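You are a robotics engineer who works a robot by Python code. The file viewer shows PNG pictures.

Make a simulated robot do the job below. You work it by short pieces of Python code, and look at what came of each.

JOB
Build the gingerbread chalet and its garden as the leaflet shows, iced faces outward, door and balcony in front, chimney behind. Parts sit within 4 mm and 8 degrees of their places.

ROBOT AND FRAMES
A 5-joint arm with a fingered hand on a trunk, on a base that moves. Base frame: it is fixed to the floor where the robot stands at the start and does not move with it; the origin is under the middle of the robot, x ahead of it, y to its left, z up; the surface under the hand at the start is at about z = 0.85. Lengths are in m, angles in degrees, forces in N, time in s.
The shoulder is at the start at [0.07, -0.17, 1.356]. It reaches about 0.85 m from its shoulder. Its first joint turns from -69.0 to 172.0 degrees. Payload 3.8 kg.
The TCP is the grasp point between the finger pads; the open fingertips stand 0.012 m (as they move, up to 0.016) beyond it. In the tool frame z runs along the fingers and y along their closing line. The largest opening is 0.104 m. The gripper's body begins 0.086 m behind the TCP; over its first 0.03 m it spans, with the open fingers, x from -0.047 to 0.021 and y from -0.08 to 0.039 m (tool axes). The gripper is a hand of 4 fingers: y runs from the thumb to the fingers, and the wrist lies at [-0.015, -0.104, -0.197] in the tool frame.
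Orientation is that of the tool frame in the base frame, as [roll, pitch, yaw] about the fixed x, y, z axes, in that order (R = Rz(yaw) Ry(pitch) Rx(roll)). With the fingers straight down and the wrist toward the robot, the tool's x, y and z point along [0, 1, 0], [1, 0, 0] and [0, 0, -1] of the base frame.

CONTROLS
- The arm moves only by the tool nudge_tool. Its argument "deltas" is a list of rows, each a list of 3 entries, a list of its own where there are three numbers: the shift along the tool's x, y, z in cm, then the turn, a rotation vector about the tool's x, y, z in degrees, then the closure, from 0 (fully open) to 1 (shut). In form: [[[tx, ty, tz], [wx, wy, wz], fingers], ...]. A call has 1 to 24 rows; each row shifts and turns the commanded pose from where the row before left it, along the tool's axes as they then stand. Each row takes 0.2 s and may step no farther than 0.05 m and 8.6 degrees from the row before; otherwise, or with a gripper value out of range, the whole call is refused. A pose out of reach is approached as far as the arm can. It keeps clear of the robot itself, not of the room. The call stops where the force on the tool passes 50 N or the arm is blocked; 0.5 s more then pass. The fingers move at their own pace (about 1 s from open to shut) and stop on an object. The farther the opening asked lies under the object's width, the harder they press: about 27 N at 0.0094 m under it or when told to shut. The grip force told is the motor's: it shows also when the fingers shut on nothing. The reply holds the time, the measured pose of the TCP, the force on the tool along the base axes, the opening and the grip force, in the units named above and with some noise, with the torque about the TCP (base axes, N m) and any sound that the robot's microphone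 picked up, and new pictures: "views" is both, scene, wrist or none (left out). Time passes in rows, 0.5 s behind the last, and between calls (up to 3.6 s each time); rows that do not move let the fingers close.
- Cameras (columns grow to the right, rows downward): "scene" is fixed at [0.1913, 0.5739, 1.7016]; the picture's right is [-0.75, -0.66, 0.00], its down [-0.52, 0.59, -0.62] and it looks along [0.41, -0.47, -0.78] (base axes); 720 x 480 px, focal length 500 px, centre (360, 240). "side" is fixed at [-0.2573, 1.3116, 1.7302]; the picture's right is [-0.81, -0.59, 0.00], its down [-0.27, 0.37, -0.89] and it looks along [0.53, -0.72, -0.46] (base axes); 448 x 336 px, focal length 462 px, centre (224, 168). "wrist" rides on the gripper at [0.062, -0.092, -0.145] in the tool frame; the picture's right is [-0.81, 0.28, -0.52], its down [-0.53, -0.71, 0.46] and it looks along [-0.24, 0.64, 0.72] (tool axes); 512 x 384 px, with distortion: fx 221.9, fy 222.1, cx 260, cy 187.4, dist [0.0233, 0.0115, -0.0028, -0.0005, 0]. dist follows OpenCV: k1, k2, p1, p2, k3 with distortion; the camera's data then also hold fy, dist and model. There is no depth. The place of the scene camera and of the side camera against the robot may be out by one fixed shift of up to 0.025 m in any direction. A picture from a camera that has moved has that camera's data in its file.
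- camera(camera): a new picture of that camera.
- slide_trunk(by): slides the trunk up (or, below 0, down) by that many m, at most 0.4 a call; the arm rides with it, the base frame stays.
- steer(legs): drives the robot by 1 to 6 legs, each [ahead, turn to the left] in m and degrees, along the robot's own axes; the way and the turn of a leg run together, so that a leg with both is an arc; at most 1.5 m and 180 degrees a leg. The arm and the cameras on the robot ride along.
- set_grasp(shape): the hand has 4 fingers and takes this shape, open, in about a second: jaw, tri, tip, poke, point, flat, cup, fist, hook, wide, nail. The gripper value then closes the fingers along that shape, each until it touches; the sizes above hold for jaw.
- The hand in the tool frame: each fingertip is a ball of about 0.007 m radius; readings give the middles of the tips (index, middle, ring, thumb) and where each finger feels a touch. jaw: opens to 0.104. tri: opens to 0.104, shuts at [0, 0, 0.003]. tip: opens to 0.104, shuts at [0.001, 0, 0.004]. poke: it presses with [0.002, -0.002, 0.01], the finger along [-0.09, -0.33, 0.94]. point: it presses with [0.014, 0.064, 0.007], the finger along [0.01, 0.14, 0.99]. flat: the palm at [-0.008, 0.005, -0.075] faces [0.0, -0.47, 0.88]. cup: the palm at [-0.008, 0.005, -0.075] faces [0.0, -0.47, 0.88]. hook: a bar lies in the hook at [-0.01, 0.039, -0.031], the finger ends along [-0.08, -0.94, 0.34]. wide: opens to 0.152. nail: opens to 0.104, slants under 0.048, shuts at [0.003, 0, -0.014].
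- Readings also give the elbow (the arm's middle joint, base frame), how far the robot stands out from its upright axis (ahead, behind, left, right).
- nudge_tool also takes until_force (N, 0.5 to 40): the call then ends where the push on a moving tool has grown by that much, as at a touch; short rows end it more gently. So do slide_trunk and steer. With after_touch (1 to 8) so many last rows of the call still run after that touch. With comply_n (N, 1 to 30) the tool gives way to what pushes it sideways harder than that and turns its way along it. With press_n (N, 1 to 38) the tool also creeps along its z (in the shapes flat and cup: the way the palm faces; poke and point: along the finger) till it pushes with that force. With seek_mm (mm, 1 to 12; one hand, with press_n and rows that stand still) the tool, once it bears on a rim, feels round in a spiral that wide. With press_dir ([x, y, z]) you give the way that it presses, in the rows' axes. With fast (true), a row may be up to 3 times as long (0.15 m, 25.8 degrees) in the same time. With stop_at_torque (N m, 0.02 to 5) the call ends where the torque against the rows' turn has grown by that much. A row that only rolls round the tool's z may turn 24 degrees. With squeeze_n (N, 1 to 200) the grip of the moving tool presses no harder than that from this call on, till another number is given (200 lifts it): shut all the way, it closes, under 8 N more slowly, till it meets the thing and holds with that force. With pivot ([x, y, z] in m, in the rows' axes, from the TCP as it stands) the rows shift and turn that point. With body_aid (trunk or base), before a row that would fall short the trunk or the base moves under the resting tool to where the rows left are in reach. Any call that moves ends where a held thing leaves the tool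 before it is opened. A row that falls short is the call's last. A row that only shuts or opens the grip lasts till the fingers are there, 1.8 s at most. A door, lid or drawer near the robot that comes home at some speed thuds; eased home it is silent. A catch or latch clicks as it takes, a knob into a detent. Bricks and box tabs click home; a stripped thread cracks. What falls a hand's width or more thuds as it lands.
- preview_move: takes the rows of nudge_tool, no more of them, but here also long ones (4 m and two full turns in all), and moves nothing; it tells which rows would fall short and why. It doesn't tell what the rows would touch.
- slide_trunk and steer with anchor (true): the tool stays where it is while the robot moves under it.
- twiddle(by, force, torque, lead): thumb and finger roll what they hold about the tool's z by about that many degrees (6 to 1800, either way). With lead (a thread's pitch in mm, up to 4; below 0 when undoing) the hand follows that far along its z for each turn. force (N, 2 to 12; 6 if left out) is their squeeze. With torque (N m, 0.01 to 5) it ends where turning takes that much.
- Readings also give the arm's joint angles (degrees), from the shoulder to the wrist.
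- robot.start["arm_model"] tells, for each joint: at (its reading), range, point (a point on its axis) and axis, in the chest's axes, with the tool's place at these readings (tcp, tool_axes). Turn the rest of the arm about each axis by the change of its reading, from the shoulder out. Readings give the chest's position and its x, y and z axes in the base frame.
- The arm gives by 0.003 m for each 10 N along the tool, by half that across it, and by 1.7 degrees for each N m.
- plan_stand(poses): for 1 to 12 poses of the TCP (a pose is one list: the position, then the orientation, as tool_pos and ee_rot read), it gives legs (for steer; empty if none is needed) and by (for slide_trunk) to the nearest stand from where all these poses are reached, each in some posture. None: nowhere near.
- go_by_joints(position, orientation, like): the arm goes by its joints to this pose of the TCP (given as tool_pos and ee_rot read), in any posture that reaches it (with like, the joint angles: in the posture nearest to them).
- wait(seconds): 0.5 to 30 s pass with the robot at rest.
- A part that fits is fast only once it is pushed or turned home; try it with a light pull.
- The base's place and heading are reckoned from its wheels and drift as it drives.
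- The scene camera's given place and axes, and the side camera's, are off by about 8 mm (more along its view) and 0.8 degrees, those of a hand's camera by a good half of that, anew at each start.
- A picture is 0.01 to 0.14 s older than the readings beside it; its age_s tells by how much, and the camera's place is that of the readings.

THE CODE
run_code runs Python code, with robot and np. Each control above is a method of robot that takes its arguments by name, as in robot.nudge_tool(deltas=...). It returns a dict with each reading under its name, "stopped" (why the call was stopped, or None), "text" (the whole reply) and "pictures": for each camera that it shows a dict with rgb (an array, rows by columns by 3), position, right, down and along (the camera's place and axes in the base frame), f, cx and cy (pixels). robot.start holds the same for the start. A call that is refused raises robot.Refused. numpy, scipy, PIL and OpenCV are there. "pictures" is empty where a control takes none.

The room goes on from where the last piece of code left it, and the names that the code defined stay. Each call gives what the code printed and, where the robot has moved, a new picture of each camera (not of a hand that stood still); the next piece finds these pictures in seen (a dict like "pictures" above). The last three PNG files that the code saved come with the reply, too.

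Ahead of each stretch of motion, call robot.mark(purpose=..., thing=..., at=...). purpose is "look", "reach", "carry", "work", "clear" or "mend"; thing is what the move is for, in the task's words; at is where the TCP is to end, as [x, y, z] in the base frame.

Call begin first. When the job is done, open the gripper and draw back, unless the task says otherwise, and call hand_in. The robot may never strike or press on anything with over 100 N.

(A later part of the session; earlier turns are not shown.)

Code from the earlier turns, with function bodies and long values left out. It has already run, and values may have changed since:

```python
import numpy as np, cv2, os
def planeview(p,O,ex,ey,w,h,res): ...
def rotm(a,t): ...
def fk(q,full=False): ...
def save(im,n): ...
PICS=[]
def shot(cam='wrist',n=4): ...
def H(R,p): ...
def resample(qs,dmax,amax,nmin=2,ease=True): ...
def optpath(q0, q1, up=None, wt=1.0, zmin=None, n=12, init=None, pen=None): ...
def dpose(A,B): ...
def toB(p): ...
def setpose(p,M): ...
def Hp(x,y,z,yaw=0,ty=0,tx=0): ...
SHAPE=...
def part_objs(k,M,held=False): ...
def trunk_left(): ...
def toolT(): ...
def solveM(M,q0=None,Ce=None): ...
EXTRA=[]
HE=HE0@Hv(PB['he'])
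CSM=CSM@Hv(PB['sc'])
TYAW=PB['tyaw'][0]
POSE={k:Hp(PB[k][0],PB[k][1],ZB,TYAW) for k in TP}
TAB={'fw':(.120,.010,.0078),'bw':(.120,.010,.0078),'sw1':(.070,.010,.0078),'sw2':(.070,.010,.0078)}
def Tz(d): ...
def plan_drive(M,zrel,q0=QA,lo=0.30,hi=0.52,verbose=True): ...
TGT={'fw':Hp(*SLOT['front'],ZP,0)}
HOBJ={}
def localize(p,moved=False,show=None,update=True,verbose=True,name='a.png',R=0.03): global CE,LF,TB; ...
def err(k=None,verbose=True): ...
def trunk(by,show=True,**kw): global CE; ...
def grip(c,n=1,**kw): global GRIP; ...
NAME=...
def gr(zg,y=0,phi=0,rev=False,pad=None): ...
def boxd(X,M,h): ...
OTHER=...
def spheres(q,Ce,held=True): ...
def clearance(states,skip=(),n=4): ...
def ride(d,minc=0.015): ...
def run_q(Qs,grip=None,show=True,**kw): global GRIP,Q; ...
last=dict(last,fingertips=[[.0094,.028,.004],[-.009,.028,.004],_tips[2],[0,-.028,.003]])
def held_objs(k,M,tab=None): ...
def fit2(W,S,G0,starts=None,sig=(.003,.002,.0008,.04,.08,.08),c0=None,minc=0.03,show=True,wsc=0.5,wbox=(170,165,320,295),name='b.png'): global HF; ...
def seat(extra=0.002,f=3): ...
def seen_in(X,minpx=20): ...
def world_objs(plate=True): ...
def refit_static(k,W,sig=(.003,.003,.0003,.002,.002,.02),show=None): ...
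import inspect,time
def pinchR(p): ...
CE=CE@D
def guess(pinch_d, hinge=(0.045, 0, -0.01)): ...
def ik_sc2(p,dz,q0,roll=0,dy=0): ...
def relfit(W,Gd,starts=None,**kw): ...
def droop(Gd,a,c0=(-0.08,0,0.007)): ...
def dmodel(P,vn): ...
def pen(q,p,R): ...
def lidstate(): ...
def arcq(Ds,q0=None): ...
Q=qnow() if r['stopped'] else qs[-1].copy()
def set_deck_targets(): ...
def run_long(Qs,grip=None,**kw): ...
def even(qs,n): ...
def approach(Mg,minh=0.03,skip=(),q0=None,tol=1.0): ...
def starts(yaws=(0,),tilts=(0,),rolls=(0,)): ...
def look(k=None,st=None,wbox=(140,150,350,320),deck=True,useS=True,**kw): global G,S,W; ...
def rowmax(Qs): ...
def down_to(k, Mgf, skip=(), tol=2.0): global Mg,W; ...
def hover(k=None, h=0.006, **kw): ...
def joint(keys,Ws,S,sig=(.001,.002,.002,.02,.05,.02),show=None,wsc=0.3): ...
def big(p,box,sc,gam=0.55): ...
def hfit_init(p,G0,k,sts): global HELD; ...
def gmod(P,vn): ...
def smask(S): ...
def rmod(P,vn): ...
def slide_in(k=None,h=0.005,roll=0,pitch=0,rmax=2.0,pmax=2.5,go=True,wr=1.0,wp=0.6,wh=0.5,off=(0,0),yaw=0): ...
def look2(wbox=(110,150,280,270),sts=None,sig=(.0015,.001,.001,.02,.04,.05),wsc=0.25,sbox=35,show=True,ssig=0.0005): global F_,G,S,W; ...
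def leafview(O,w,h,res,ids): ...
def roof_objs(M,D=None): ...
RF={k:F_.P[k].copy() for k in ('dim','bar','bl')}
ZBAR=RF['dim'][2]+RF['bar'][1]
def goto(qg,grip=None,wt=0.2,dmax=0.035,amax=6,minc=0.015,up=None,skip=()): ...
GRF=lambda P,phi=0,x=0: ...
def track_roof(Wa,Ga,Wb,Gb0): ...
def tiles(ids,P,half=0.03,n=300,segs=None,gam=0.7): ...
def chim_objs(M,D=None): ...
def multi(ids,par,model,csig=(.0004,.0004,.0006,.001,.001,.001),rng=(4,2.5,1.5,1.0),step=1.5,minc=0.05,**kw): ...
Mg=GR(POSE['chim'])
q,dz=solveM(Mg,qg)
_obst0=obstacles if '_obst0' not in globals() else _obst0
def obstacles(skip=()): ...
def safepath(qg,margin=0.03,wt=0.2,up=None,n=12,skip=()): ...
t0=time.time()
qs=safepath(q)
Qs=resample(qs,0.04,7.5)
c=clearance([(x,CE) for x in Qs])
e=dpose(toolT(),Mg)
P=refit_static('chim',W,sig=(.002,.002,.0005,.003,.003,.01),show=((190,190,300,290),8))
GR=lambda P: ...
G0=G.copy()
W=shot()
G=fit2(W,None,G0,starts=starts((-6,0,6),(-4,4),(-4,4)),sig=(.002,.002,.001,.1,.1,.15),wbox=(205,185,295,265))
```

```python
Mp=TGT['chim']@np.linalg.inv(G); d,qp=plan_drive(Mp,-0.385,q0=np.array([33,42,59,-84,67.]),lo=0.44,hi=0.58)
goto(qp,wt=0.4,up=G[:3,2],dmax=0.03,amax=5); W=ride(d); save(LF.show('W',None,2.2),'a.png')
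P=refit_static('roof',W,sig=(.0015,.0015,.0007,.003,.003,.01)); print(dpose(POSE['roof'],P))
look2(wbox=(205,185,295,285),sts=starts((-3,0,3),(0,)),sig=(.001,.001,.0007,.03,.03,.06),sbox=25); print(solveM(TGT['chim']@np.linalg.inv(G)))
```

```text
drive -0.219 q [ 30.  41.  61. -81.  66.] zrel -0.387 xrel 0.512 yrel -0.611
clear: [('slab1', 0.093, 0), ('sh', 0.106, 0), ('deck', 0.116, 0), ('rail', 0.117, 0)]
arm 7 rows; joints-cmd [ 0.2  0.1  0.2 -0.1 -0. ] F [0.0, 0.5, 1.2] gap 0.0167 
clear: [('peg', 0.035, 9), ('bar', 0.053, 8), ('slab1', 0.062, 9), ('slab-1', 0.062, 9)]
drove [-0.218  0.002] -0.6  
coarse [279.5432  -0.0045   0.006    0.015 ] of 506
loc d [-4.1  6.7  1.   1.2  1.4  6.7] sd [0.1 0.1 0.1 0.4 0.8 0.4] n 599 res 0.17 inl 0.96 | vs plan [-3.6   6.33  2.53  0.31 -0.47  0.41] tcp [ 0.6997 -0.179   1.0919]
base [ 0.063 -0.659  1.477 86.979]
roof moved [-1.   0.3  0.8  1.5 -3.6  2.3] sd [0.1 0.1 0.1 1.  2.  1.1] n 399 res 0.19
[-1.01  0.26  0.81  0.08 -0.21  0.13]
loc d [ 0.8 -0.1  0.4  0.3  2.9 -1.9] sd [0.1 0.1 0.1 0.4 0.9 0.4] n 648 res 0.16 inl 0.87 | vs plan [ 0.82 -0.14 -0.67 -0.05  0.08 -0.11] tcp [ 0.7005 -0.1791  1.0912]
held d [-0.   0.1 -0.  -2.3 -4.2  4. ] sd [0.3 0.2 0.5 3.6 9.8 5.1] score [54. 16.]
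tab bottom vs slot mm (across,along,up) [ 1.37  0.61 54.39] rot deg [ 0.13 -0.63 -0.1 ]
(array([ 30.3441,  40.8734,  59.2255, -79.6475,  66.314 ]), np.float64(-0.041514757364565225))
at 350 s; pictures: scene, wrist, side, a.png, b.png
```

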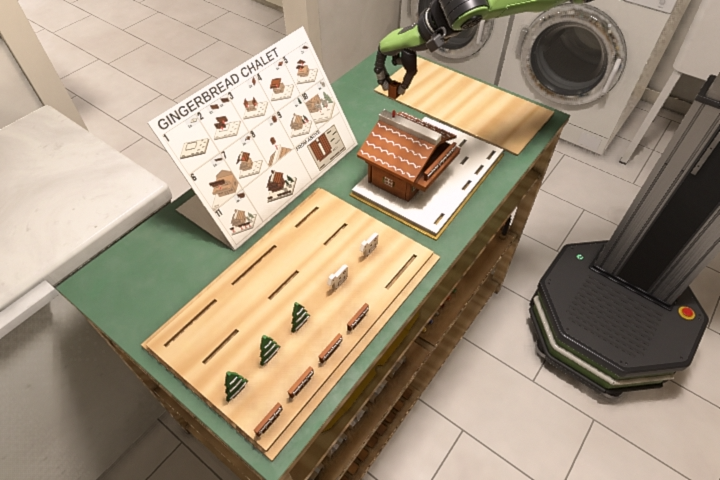

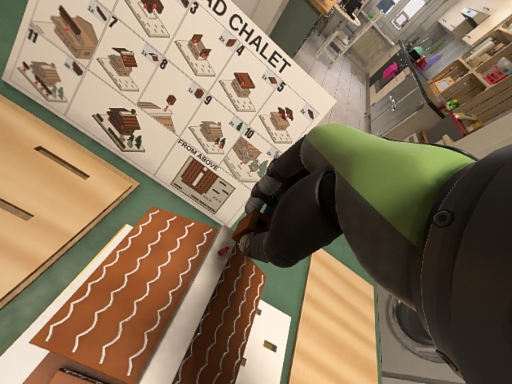

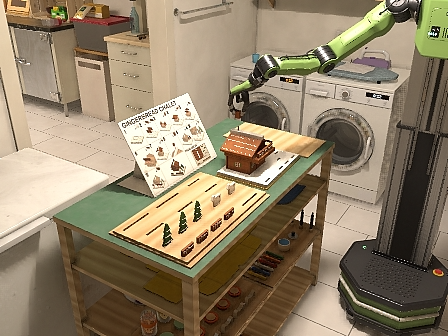

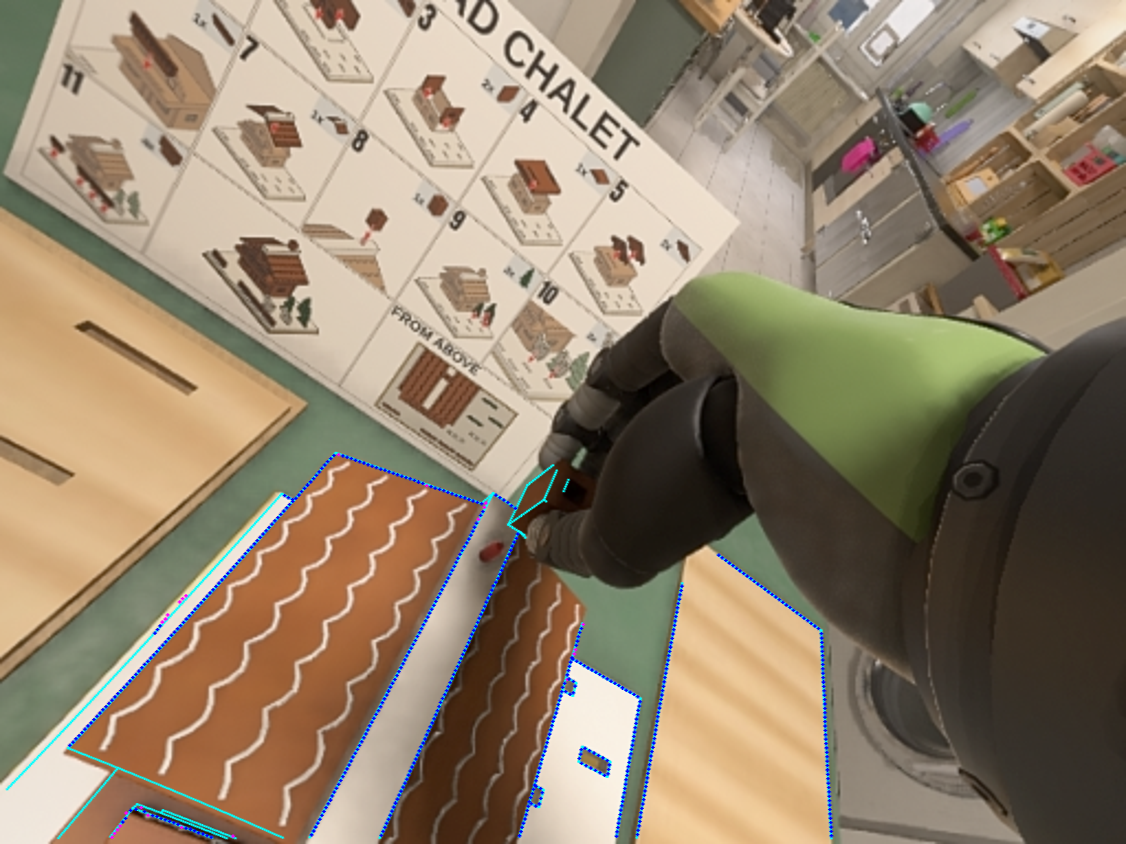

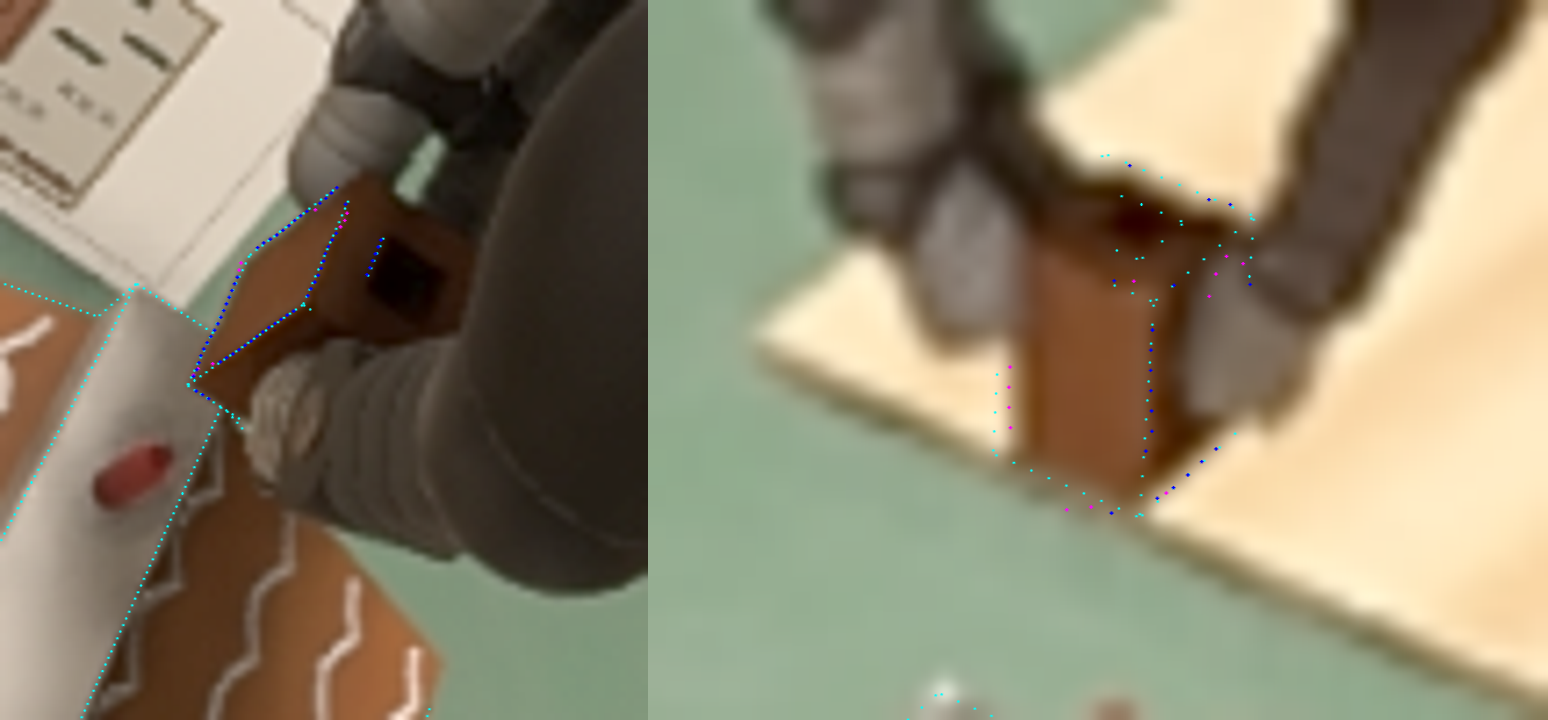

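```python
import inspect
W=shot(); localize(W); S=shot('scene',6)
Pp=(TGT['chim']@np.array([0,0,0,1]))[:3]; print(Pp, TGT['chim'].round(4))
def pegsegs(P,r=0.0032,h=0.017):
    a=np.linspace(0,2*np.pi,13); c=np.c_[r*np.cos(a),r*np.sin(a),0*a]
    sg=[]
    for z in (0,h):
        pts=P+c+[0,0,z]; sg+= [(pts[i],pts[i+1]) for i in range(12)]
    return sg+[(P,P+[0,0,h])]
ids=[i for i,_,_ in seen_in(np.array([Pp+[0,0,0.008]]))]
print(ids[-20:],len(PICS))
ids=ids[-5:]+[len(PICS)-1]
save(np.vstack([tiles(ids,Pp+[0,0,0.008],0.018,320,pegsegs(Pp)),tiles(ids,Pp+[0,0,0.008],0.018,320,[])]),'a.png')
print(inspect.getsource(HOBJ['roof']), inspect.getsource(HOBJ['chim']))
```

```text
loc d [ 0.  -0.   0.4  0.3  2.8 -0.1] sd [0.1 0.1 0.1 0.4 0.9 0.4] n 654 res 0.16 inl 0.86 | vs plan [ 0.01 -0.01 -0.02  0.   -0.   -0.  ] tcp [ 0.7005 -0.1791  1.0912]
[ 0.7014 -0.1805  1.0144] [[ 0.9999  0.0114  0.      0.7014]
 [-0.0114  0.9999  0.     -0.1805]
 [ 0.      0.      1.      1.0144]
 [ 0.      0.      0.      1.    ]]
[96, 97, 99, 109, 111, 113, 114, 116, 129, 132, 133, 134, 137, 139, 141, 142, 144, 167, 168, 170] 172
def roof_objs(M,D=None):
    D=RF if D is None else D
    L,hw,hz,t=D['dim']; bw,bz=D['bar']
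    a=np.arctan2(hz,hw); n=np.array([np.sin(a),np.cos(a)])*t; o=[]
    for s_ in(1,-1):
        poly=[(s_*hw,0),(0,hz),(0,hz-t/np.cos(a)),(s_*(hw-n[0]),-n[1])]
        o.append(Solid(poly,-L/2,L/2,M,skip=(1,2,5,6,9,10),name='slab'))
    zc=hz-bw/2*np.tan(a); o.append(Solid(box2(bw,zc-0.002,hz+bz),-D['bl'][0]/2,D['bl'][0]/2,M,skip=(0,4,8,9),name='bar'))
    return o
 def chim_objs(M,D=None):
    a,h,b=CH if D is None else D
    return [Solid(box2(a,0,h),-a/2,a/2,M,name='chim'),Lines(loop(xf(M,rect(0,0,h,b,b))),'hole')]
at 350 s; pictures: a.png
```

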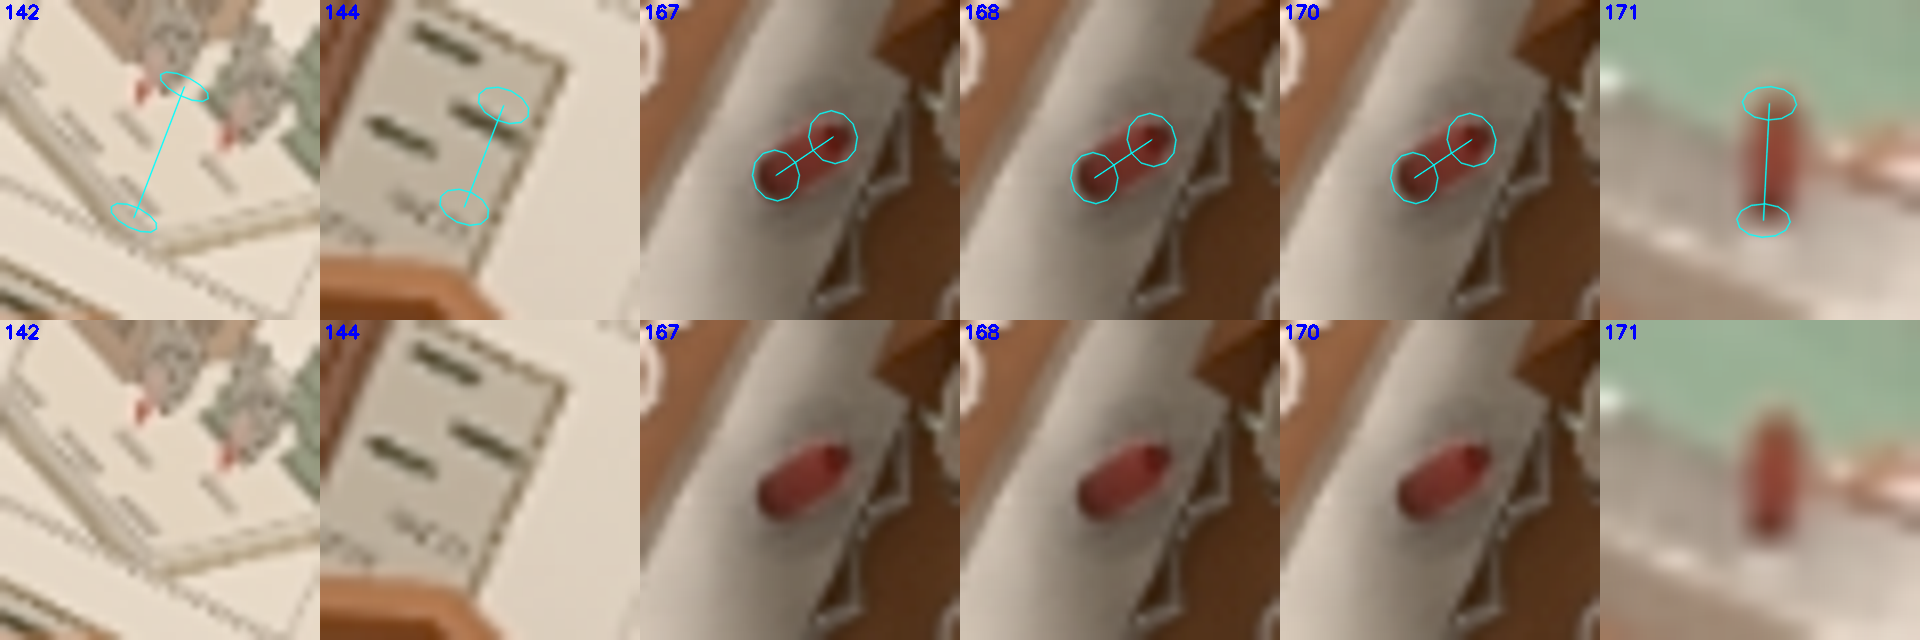

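```python
TGT['chim']=TGT['chim']@Hp(-0.0002,-0.0004,0)
for h in (0.025,0.04,0.05): slide_in(h=h,go=False)
```

```text
slide_in -> [ 0.  -0.  25.1] [0.21 0.67 0.  ] [ 30.4  40.2  56.3 -76.9  66.7]
slide_in -> [ 0. -0. 40.] [0.   0.01 0.  ] [ 30.2  40.8  59.2 -79.5  66.4]
slide_in -> [-0.  0. 50.] [-0.13 -0.4  -0.  ] [ 30.2  41.3  60.9 -81.1  66.2]
at 350 s; pictures: none, as the robot has not moved
```

```python
slide_in(h=0.04); tb,_=err(); trunk(0.022-tb[2]); look2(wbox=(130,120,290,260),sig=(.0007,.0007,.0007,.015,.015,.015))
```

```text
slide_in -> [ 0. -0. 40.] [0.   0.01 0.  ] [ 30.2  40.8  59.2 -79.5  66.4]
arm 4 rows; joints-cmd [-0.1 -0.   0.1 -0.   0.1] F [-0.3, 0.5, -0.4] gap 0.0167 
tab bottom vs slot mm (across,along,up) [ 0. -0. 40.] rot deg [0.   0.01 0.  ]
trunk -0.0180 F [0.2, 0.0, 0.6] M [-0.02, 0.0, 0.01] gap 0.0167 up left 0.027  
loc d [-0.2 -0.4  0.7  0.8  1.3 -0.7] sd [0.1 0.1 0.1 0.3 0.9 0.4] n 648 res 0.18 inl 0.84 | vs plan [-0.59 -2.81  2.47  0.16 -0.19 -0.06] tcp [ 0.6986 -0.1829  1.0613]
held d [-0.1 -0.  -0.2  9.4 15.1 -6.3] sd [0.3 0.1 0.5 3.8 9.4 4.6] score [50. 19.]
tab bottom vs slot mm (across,along,up) [-0.94 -2.57 24.22] rot deg [ 0.7   0.69 -0.42]
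at 352 s; pictures: scene, wrist, side, b.png
```

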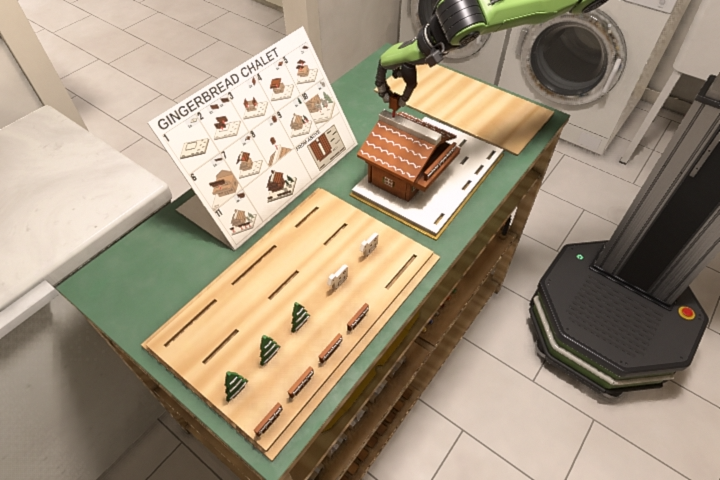

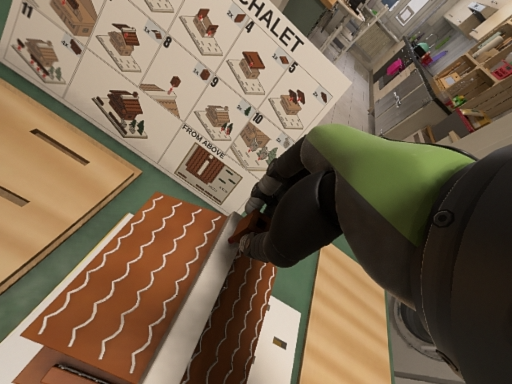

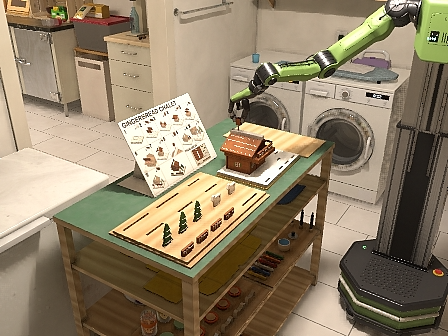

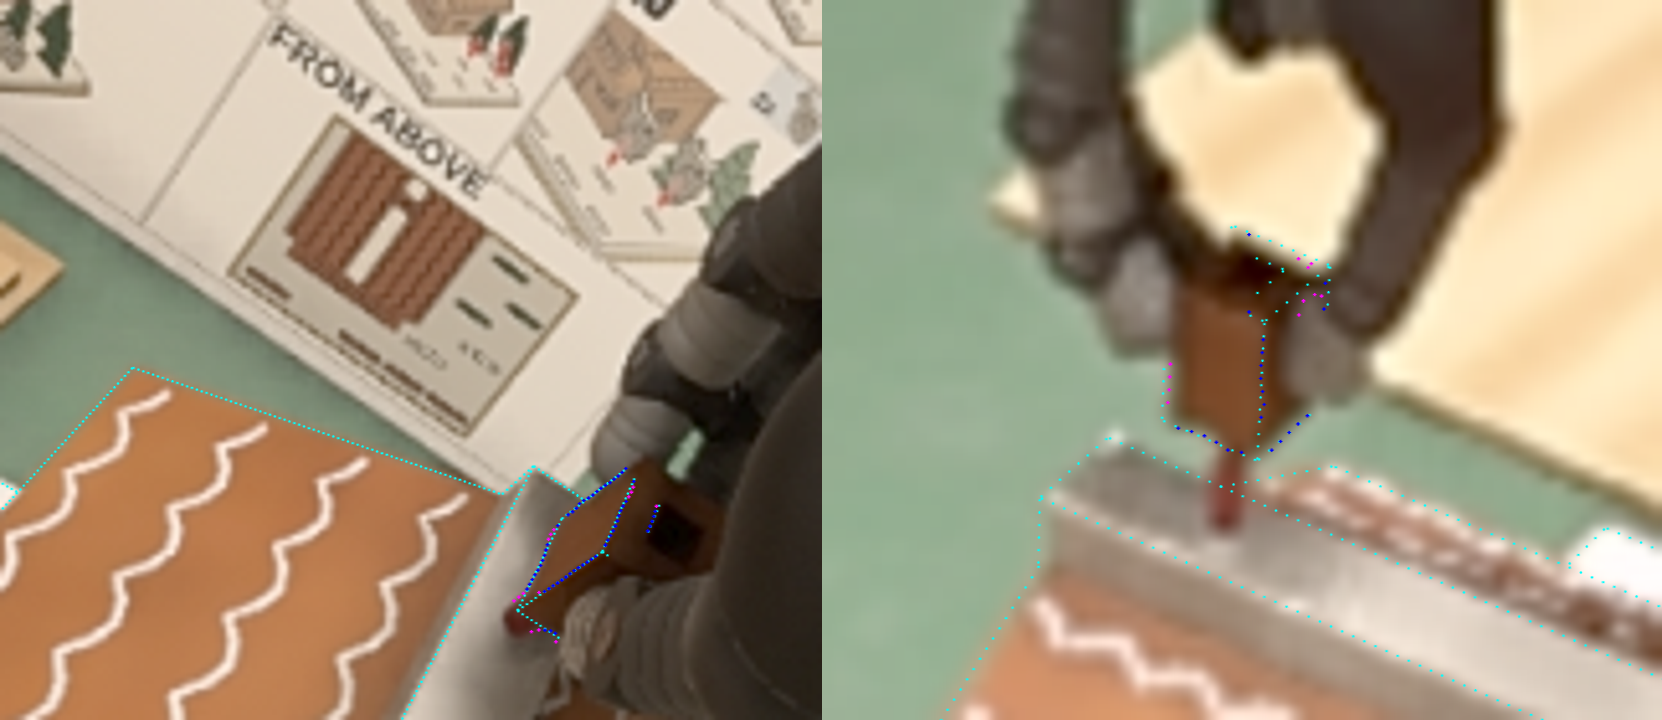

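```python
slide_in(h=0.0215,pitch=0.8); look2(wbox=(130,120,290,260),sig=(.0007,.0007,.0007,.012,.012,.012))
```

```text
slide_in -> [ 0.  -0.  21.6] [0.22 1.46 0.  ] [ 31.6  40.5  56.8 -78.6  65. ]
arm 3 rows; joints-cmd [-0.  -0.  -0.1  0.3 -0. ] F [-0.3, 0.8, 1.3] gap 0.0167 
loc d [-0.6 -0.4  0.3  0.6  0.7 -0.1] sd [0.1 0.1 0.1 0.3 0.9 0.4] n 637 res 0.17 inl 0.82 | vs plan [ 0.15  0.06 -1.42 -0.    0.02  0.13] tcp [ 0.7    -0.1801  1.0573]
held d [ 0.2 -0.  -0.  -2.2  1.5  4.4] sd [0.3 0.2 0.5 3.3 7.8 4.7] score [56. 17.]
tab bottom vs slot mm (across,along,up) [ 0.28 -0.   20.12] rot deg [0.09 1.56 0.39]
at 353 s; pictures: scene, wrist, side, b.png
```

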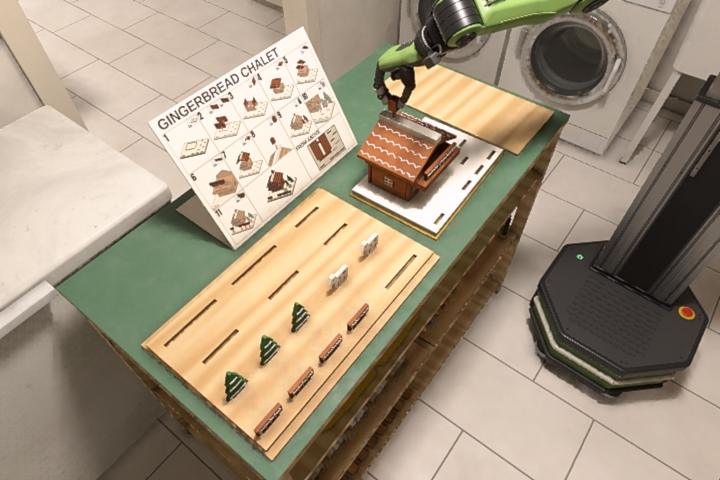

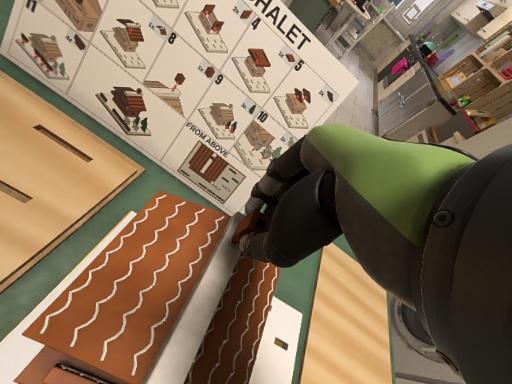

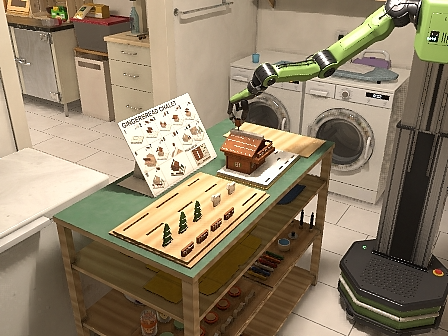

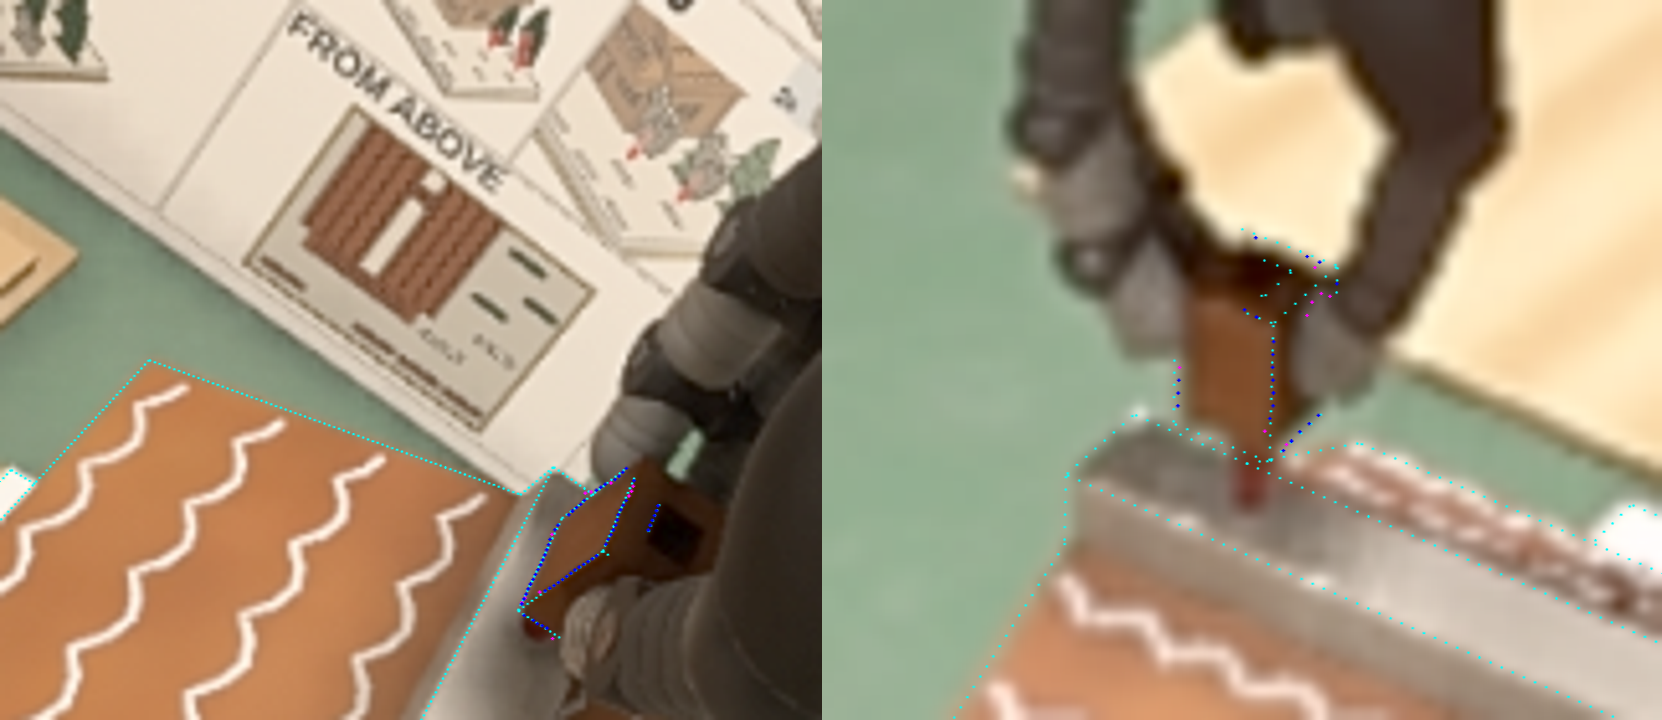

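```python
W=seat(0.002,2.5); look2(wbox=(130,120,290,260),sig=(.0007,.0007,.001,.015,.015,.015))
```

```text
trunk -0.0221 F [-0.6, -0.1, 0.4] M [0.0, -0.04, 0.01] gap 0.0174 up left 0.048 STOP after -0.0190: the force on the tool changed by as much as was asked; the c 
loc d [ 1.2 -0.1  0.6 -0.4  3.2 -1.2] sd [0.1 0.1 0.1 0.3 0.9 0.4] n 630 res 0.20 inl 0.84 | vs plan [ 1.07 -0.08 -1.05 -0.05  0.13 -0.09] tcp [ 0.7011 -0.1802  1.0372]
tab bottom vs slot mm (across,along,up) [ 1.3  -0.09  0.06] rot deg [0.04 1.7  0.29]
loc d [-0.  -0.   0.6 -0.3  3.  -0.1] sd [0.1 0.1 0.1 0.3 0.9 0.4] n 628 res 0.21 inl 0.83 | vs plan [-0.01 -0.    0.03  0.01 -0.01 -0.01] tcp [ 0.701  -0.1802  1.0372]
held d [-0.3 -0.2 -0.3  1.8 -3.7  2.2] sd [0.4 0.2 0.5 6.  8.6 4.8] score [42. 19.]
tab bottom vs slot mm (across,along,up) [ 1.11 -0.29 -0.19] rot deg [0.15 1.47 0.41]
at 355 s; pictures: scene, wrist, side, b.png
```

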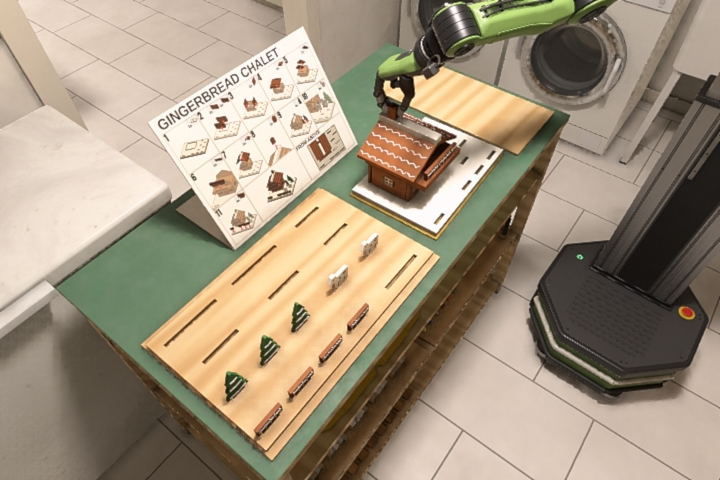

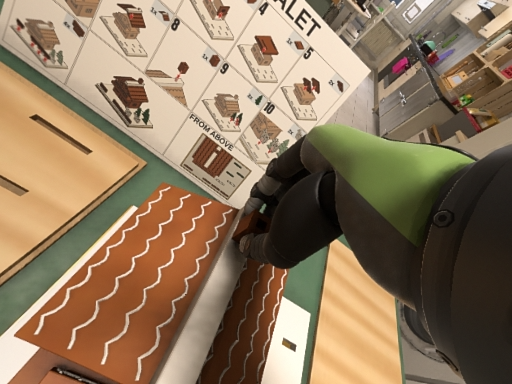

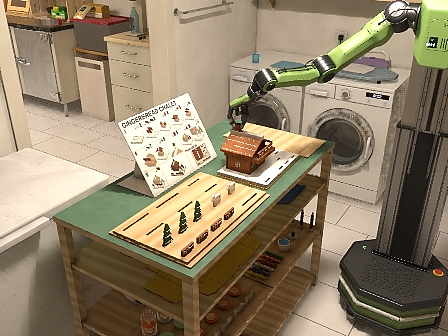

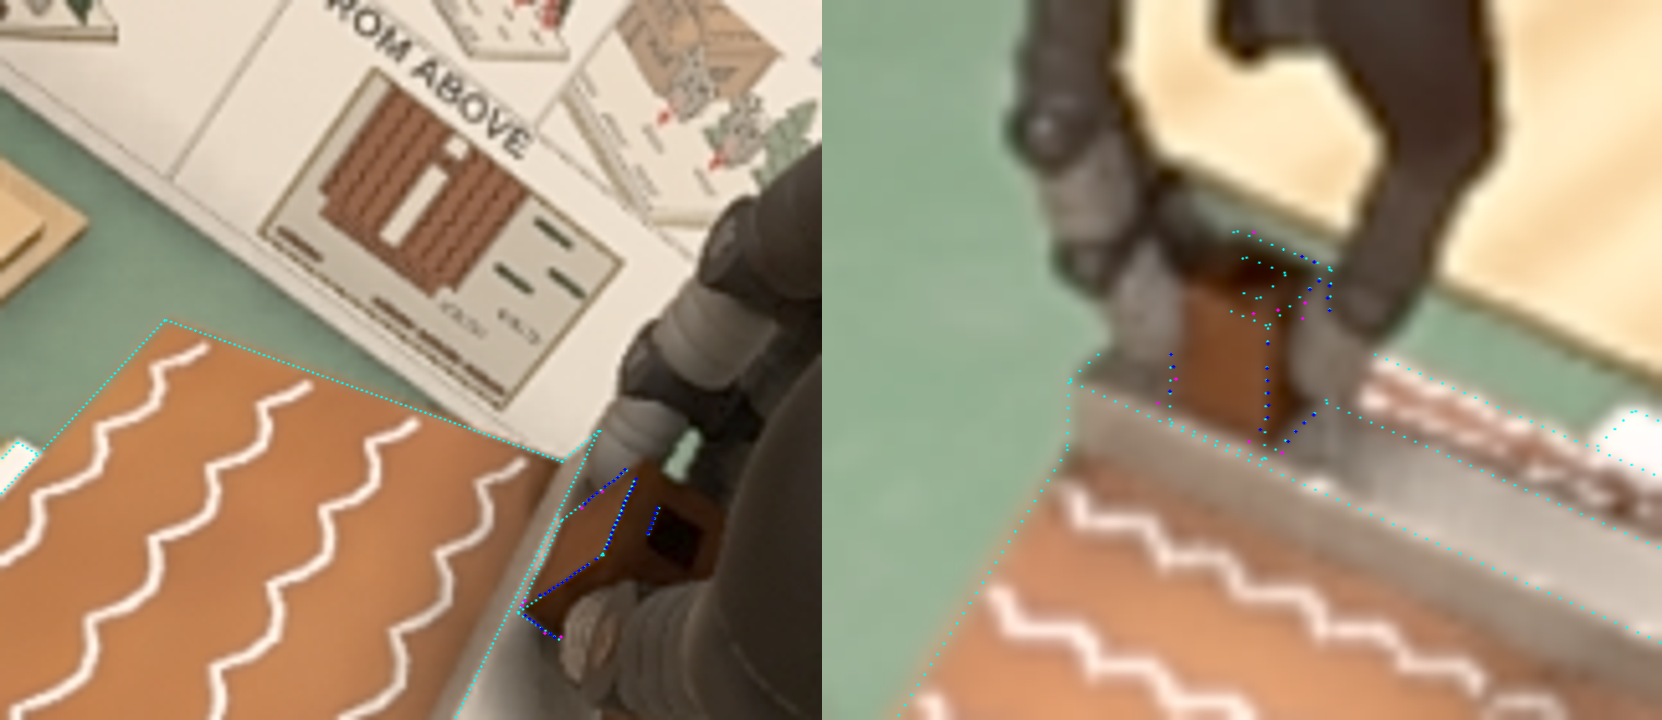

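```python
for nm,P in (('tr1',(0.613,0.419,0.91)),('tr2',(0.610,0.340,0.91)),('tr3',(0.608,0.263,0.91)),('sh1',(0.606,0.15,0.895)),('sh2',(0.604,0.06,0.895))):
    P=np.array(P); X=P+np.array([[0,y,z] for y in(-.015,0,.015) for z in(-.02,0,.02)])
    print(nm,[(i,float(d)) for i,o,d in seen_in(X) if o>0.8])
print(SHAPE.keys(),TAB,OTHER,EXTRA)
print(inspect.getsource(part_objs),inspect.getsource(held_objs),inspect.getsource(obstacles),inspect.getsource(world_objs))
```

```text
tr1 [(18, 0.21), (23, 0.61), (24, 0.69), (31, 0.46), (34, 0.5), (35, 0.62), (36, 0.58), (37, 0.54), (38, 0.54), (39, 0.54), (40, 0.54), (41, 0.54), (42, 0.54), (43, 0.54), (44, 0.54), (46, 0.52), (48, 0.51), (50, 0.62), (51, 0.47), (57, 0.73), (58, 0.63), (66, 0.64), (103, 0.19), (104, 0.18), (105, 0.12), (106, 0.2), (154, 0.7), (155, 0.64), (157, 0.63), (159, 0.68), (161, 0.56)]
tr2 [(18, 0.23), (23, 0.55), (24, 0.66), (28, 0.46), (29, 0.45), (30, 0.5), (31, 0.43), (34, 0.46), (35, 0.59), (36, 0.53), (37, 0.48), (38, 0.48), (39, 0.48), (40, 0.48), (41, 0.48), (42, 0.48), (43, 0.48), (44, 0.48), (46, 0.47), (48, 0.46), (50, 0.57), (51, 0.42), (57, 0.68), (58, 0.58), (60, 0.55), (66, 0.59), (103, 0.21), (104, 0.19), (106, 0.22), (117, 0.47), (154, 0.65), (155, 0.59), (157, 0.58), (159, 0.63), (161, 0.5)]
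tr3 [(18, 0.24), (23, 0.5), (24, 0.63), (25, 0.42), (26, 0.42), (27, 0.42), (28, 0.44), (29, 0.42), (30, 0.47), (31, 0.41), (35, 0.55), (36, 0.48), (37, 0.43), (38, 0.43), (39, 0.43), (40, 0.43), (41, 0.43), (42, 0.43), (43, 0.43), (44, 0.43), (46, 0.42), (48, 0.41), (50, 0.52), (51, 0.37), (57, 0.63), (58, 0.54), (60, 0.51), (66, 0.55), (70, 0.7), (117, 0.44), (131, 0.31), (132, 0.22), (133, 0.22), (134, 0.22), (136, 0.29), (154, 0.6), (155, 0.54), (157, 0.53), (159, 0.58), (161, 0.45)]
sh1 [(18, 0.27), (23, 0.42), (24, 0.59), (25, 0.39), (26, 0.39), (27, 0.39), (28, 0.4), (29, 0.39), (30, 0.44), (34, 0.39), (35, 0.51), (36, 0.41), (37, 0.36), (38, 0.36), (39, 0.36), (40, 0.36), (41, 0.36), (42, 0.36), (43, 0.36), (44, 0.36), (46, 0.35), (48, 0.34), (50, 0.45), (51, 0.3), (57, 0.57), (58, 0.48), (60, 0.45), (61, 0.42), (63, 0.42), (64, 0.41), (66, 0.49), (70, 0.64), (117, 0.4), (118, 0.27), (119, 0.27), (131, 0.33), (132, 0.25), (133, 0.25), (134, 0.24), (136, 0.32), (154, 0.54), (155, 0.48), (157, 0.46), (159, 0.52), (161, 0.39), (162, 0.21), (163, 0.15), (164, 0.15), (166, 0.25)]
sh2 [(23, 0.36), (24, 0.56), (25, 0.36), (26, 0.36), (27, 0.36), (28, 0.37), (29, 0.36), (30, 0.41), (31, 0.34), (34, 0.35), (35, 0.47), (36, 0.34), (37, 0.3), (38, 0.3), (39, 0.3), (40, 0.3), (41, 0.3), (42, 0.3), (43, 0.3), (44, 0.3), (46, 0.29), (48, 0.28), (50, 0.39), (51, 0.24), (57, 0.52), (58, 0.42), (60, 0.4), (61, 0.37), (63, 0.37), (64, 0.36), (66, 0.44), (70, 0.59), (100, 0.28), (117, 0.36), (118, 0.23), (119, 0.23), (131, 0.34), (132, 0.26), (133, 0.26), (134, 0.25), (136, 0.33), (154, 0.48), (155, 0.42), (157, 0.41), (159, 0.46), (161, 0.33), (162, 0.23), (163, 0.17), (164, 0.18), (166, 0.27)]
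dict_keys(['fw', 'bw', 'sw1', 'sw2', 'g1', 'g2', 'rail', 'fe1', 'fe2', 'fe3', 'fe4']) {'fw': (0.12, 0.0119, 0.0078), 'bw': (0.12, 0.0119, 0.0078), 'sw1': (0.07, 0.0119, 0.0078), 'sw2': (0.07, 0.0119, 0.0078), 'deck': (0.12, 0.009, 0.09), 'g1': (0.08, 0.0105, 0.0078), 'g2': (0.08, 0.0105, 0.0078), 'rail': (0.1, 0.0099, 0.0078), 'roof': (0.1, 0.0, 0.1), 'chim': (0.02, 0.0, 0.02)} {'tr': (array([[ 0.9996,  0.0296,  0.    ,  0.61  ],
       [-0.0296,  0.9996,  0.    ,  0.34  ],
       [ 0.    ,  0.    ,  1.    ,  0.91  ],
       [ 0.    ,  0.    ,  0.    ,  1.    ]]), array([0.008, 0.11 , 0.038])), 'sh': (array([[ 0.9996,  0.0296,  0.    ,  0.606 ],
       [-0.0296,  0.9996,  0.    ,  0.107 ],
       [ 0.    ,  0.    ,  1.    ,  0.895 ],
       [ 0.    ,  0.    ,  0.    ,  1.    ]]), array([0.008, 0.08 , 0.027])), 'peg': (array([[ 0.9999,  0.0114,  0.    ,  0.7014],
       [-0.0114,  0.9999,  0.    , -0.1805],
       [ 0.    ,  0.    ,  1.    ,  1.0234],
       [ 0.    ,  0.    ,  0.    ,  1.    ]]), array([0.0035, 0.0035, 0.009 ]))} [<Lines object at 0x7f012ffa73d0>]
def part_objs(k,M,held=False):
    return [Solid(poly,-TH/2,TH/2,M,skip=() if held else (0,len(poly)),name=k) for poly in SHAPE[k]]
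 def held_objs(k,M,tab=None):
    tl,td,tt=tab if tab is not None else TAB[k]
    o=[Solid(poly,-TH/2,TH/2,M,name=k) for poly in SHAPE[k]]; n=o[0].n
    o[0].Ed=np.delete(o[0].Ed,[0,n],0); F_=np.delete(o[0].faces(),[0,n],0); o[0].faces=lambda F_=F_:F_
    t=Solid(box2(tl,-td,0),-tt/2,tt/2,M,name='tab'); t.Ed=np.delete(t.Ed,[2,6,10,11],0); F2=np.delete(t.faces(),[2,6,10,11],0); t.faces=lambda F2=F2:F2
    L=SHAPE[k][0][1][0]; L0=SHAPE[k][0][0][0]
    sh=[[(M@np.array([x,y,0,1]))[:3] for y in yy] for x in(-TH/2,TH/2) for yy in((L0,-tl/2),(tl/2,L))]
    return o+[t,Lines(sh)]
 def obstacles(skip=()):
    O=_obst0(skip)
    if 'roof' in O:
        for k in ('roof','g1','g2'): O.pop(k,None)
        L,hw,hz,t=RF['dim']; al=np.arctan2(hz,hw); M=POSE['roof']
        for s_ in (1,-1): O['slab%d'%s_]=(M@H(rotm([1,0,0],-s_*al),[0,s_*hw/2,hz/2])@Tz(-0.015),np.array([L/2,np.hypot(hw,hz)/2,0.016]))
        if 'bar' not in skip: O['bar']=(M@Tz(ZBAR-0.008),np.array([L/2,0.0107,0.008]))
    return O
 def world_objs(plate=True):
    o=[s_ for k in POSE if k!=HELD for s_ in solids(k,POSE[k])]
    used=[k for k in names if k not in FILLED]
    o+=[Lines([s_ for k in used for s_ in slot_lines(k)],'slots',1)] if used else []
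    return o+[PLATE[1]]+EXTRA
at 355 s; pictures: none, as the robot has not moved
```

```python
RT=rotm([0,0,1],TYAW); ey=RT[:,1]; ex=RT[:,0]
def rowview(i,y0,y1,x0=0.610,yref=0.34,z0=0.86,z1=0.965,res=0.00025,dx=-0.004):
    p=PICS[i]; c=setpose(p,p['MT']@HE) if p['cam']=='wrist' else setpose(p,CSM)
    O=np.array([x0,yref,z1])+ex*dx+ey*(y0-yref)
    im=planeview(c,O,-ey,[0,0,-1],y0-y1,z1-z0,res); im=(255*(im/255.)**0.7).astype(np.uint8).copy()
    for y in np.arange(np.ceil(y1*100)/100,y0,0.01):
        u=int((y0-y)/res); cv2.line(im,(u,0),(u,10),(0,0,255),1)
        if round(y*100)%2==0: cv2.putText(im,'%d'%round(y*1000),(u-14,24),0,0.4,(0,0,255),1)
    for z in np.arange(np.ceil(z0*100)/100,z1,0.01):
        v=int((z1-z)/res); cv2.line(im,(0,v),(10,v),(0,0,255),1); cv2.putText(im,'%d'%round(z*1000),(12,v+4),0,0.4,(0,0,255),1)
    cv2.putText(im,str(i),(60,60),0,0.8,(255,0,0),2)
    return im
for i in (18,103,104,105,106,132,163,164,162,119): print(i,setpose(PICS[i],PICS[i]['MT']@HE)['position'].round(3))
save(np.vstack([rowview(i,0.46,0.01) for i in (18,104,132,163)]),'a.png')
```

```text
18 [0.542 0.384 1.149]
103 [0.602 0.446 1.152]
104 [0.603 0.442 1.138]
105 [0.604 0.442 1.054]
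106 [0.604 0.443 1.178]
132 [0.427 0.049 1.086]
163 [0.518 0.052 1.064]
164 [0.517 0.053 1.065]
162 [0.517 0.058 1.137]
119 [0.779 0.113 1.116]
at 355 s; pictures: a.png
```

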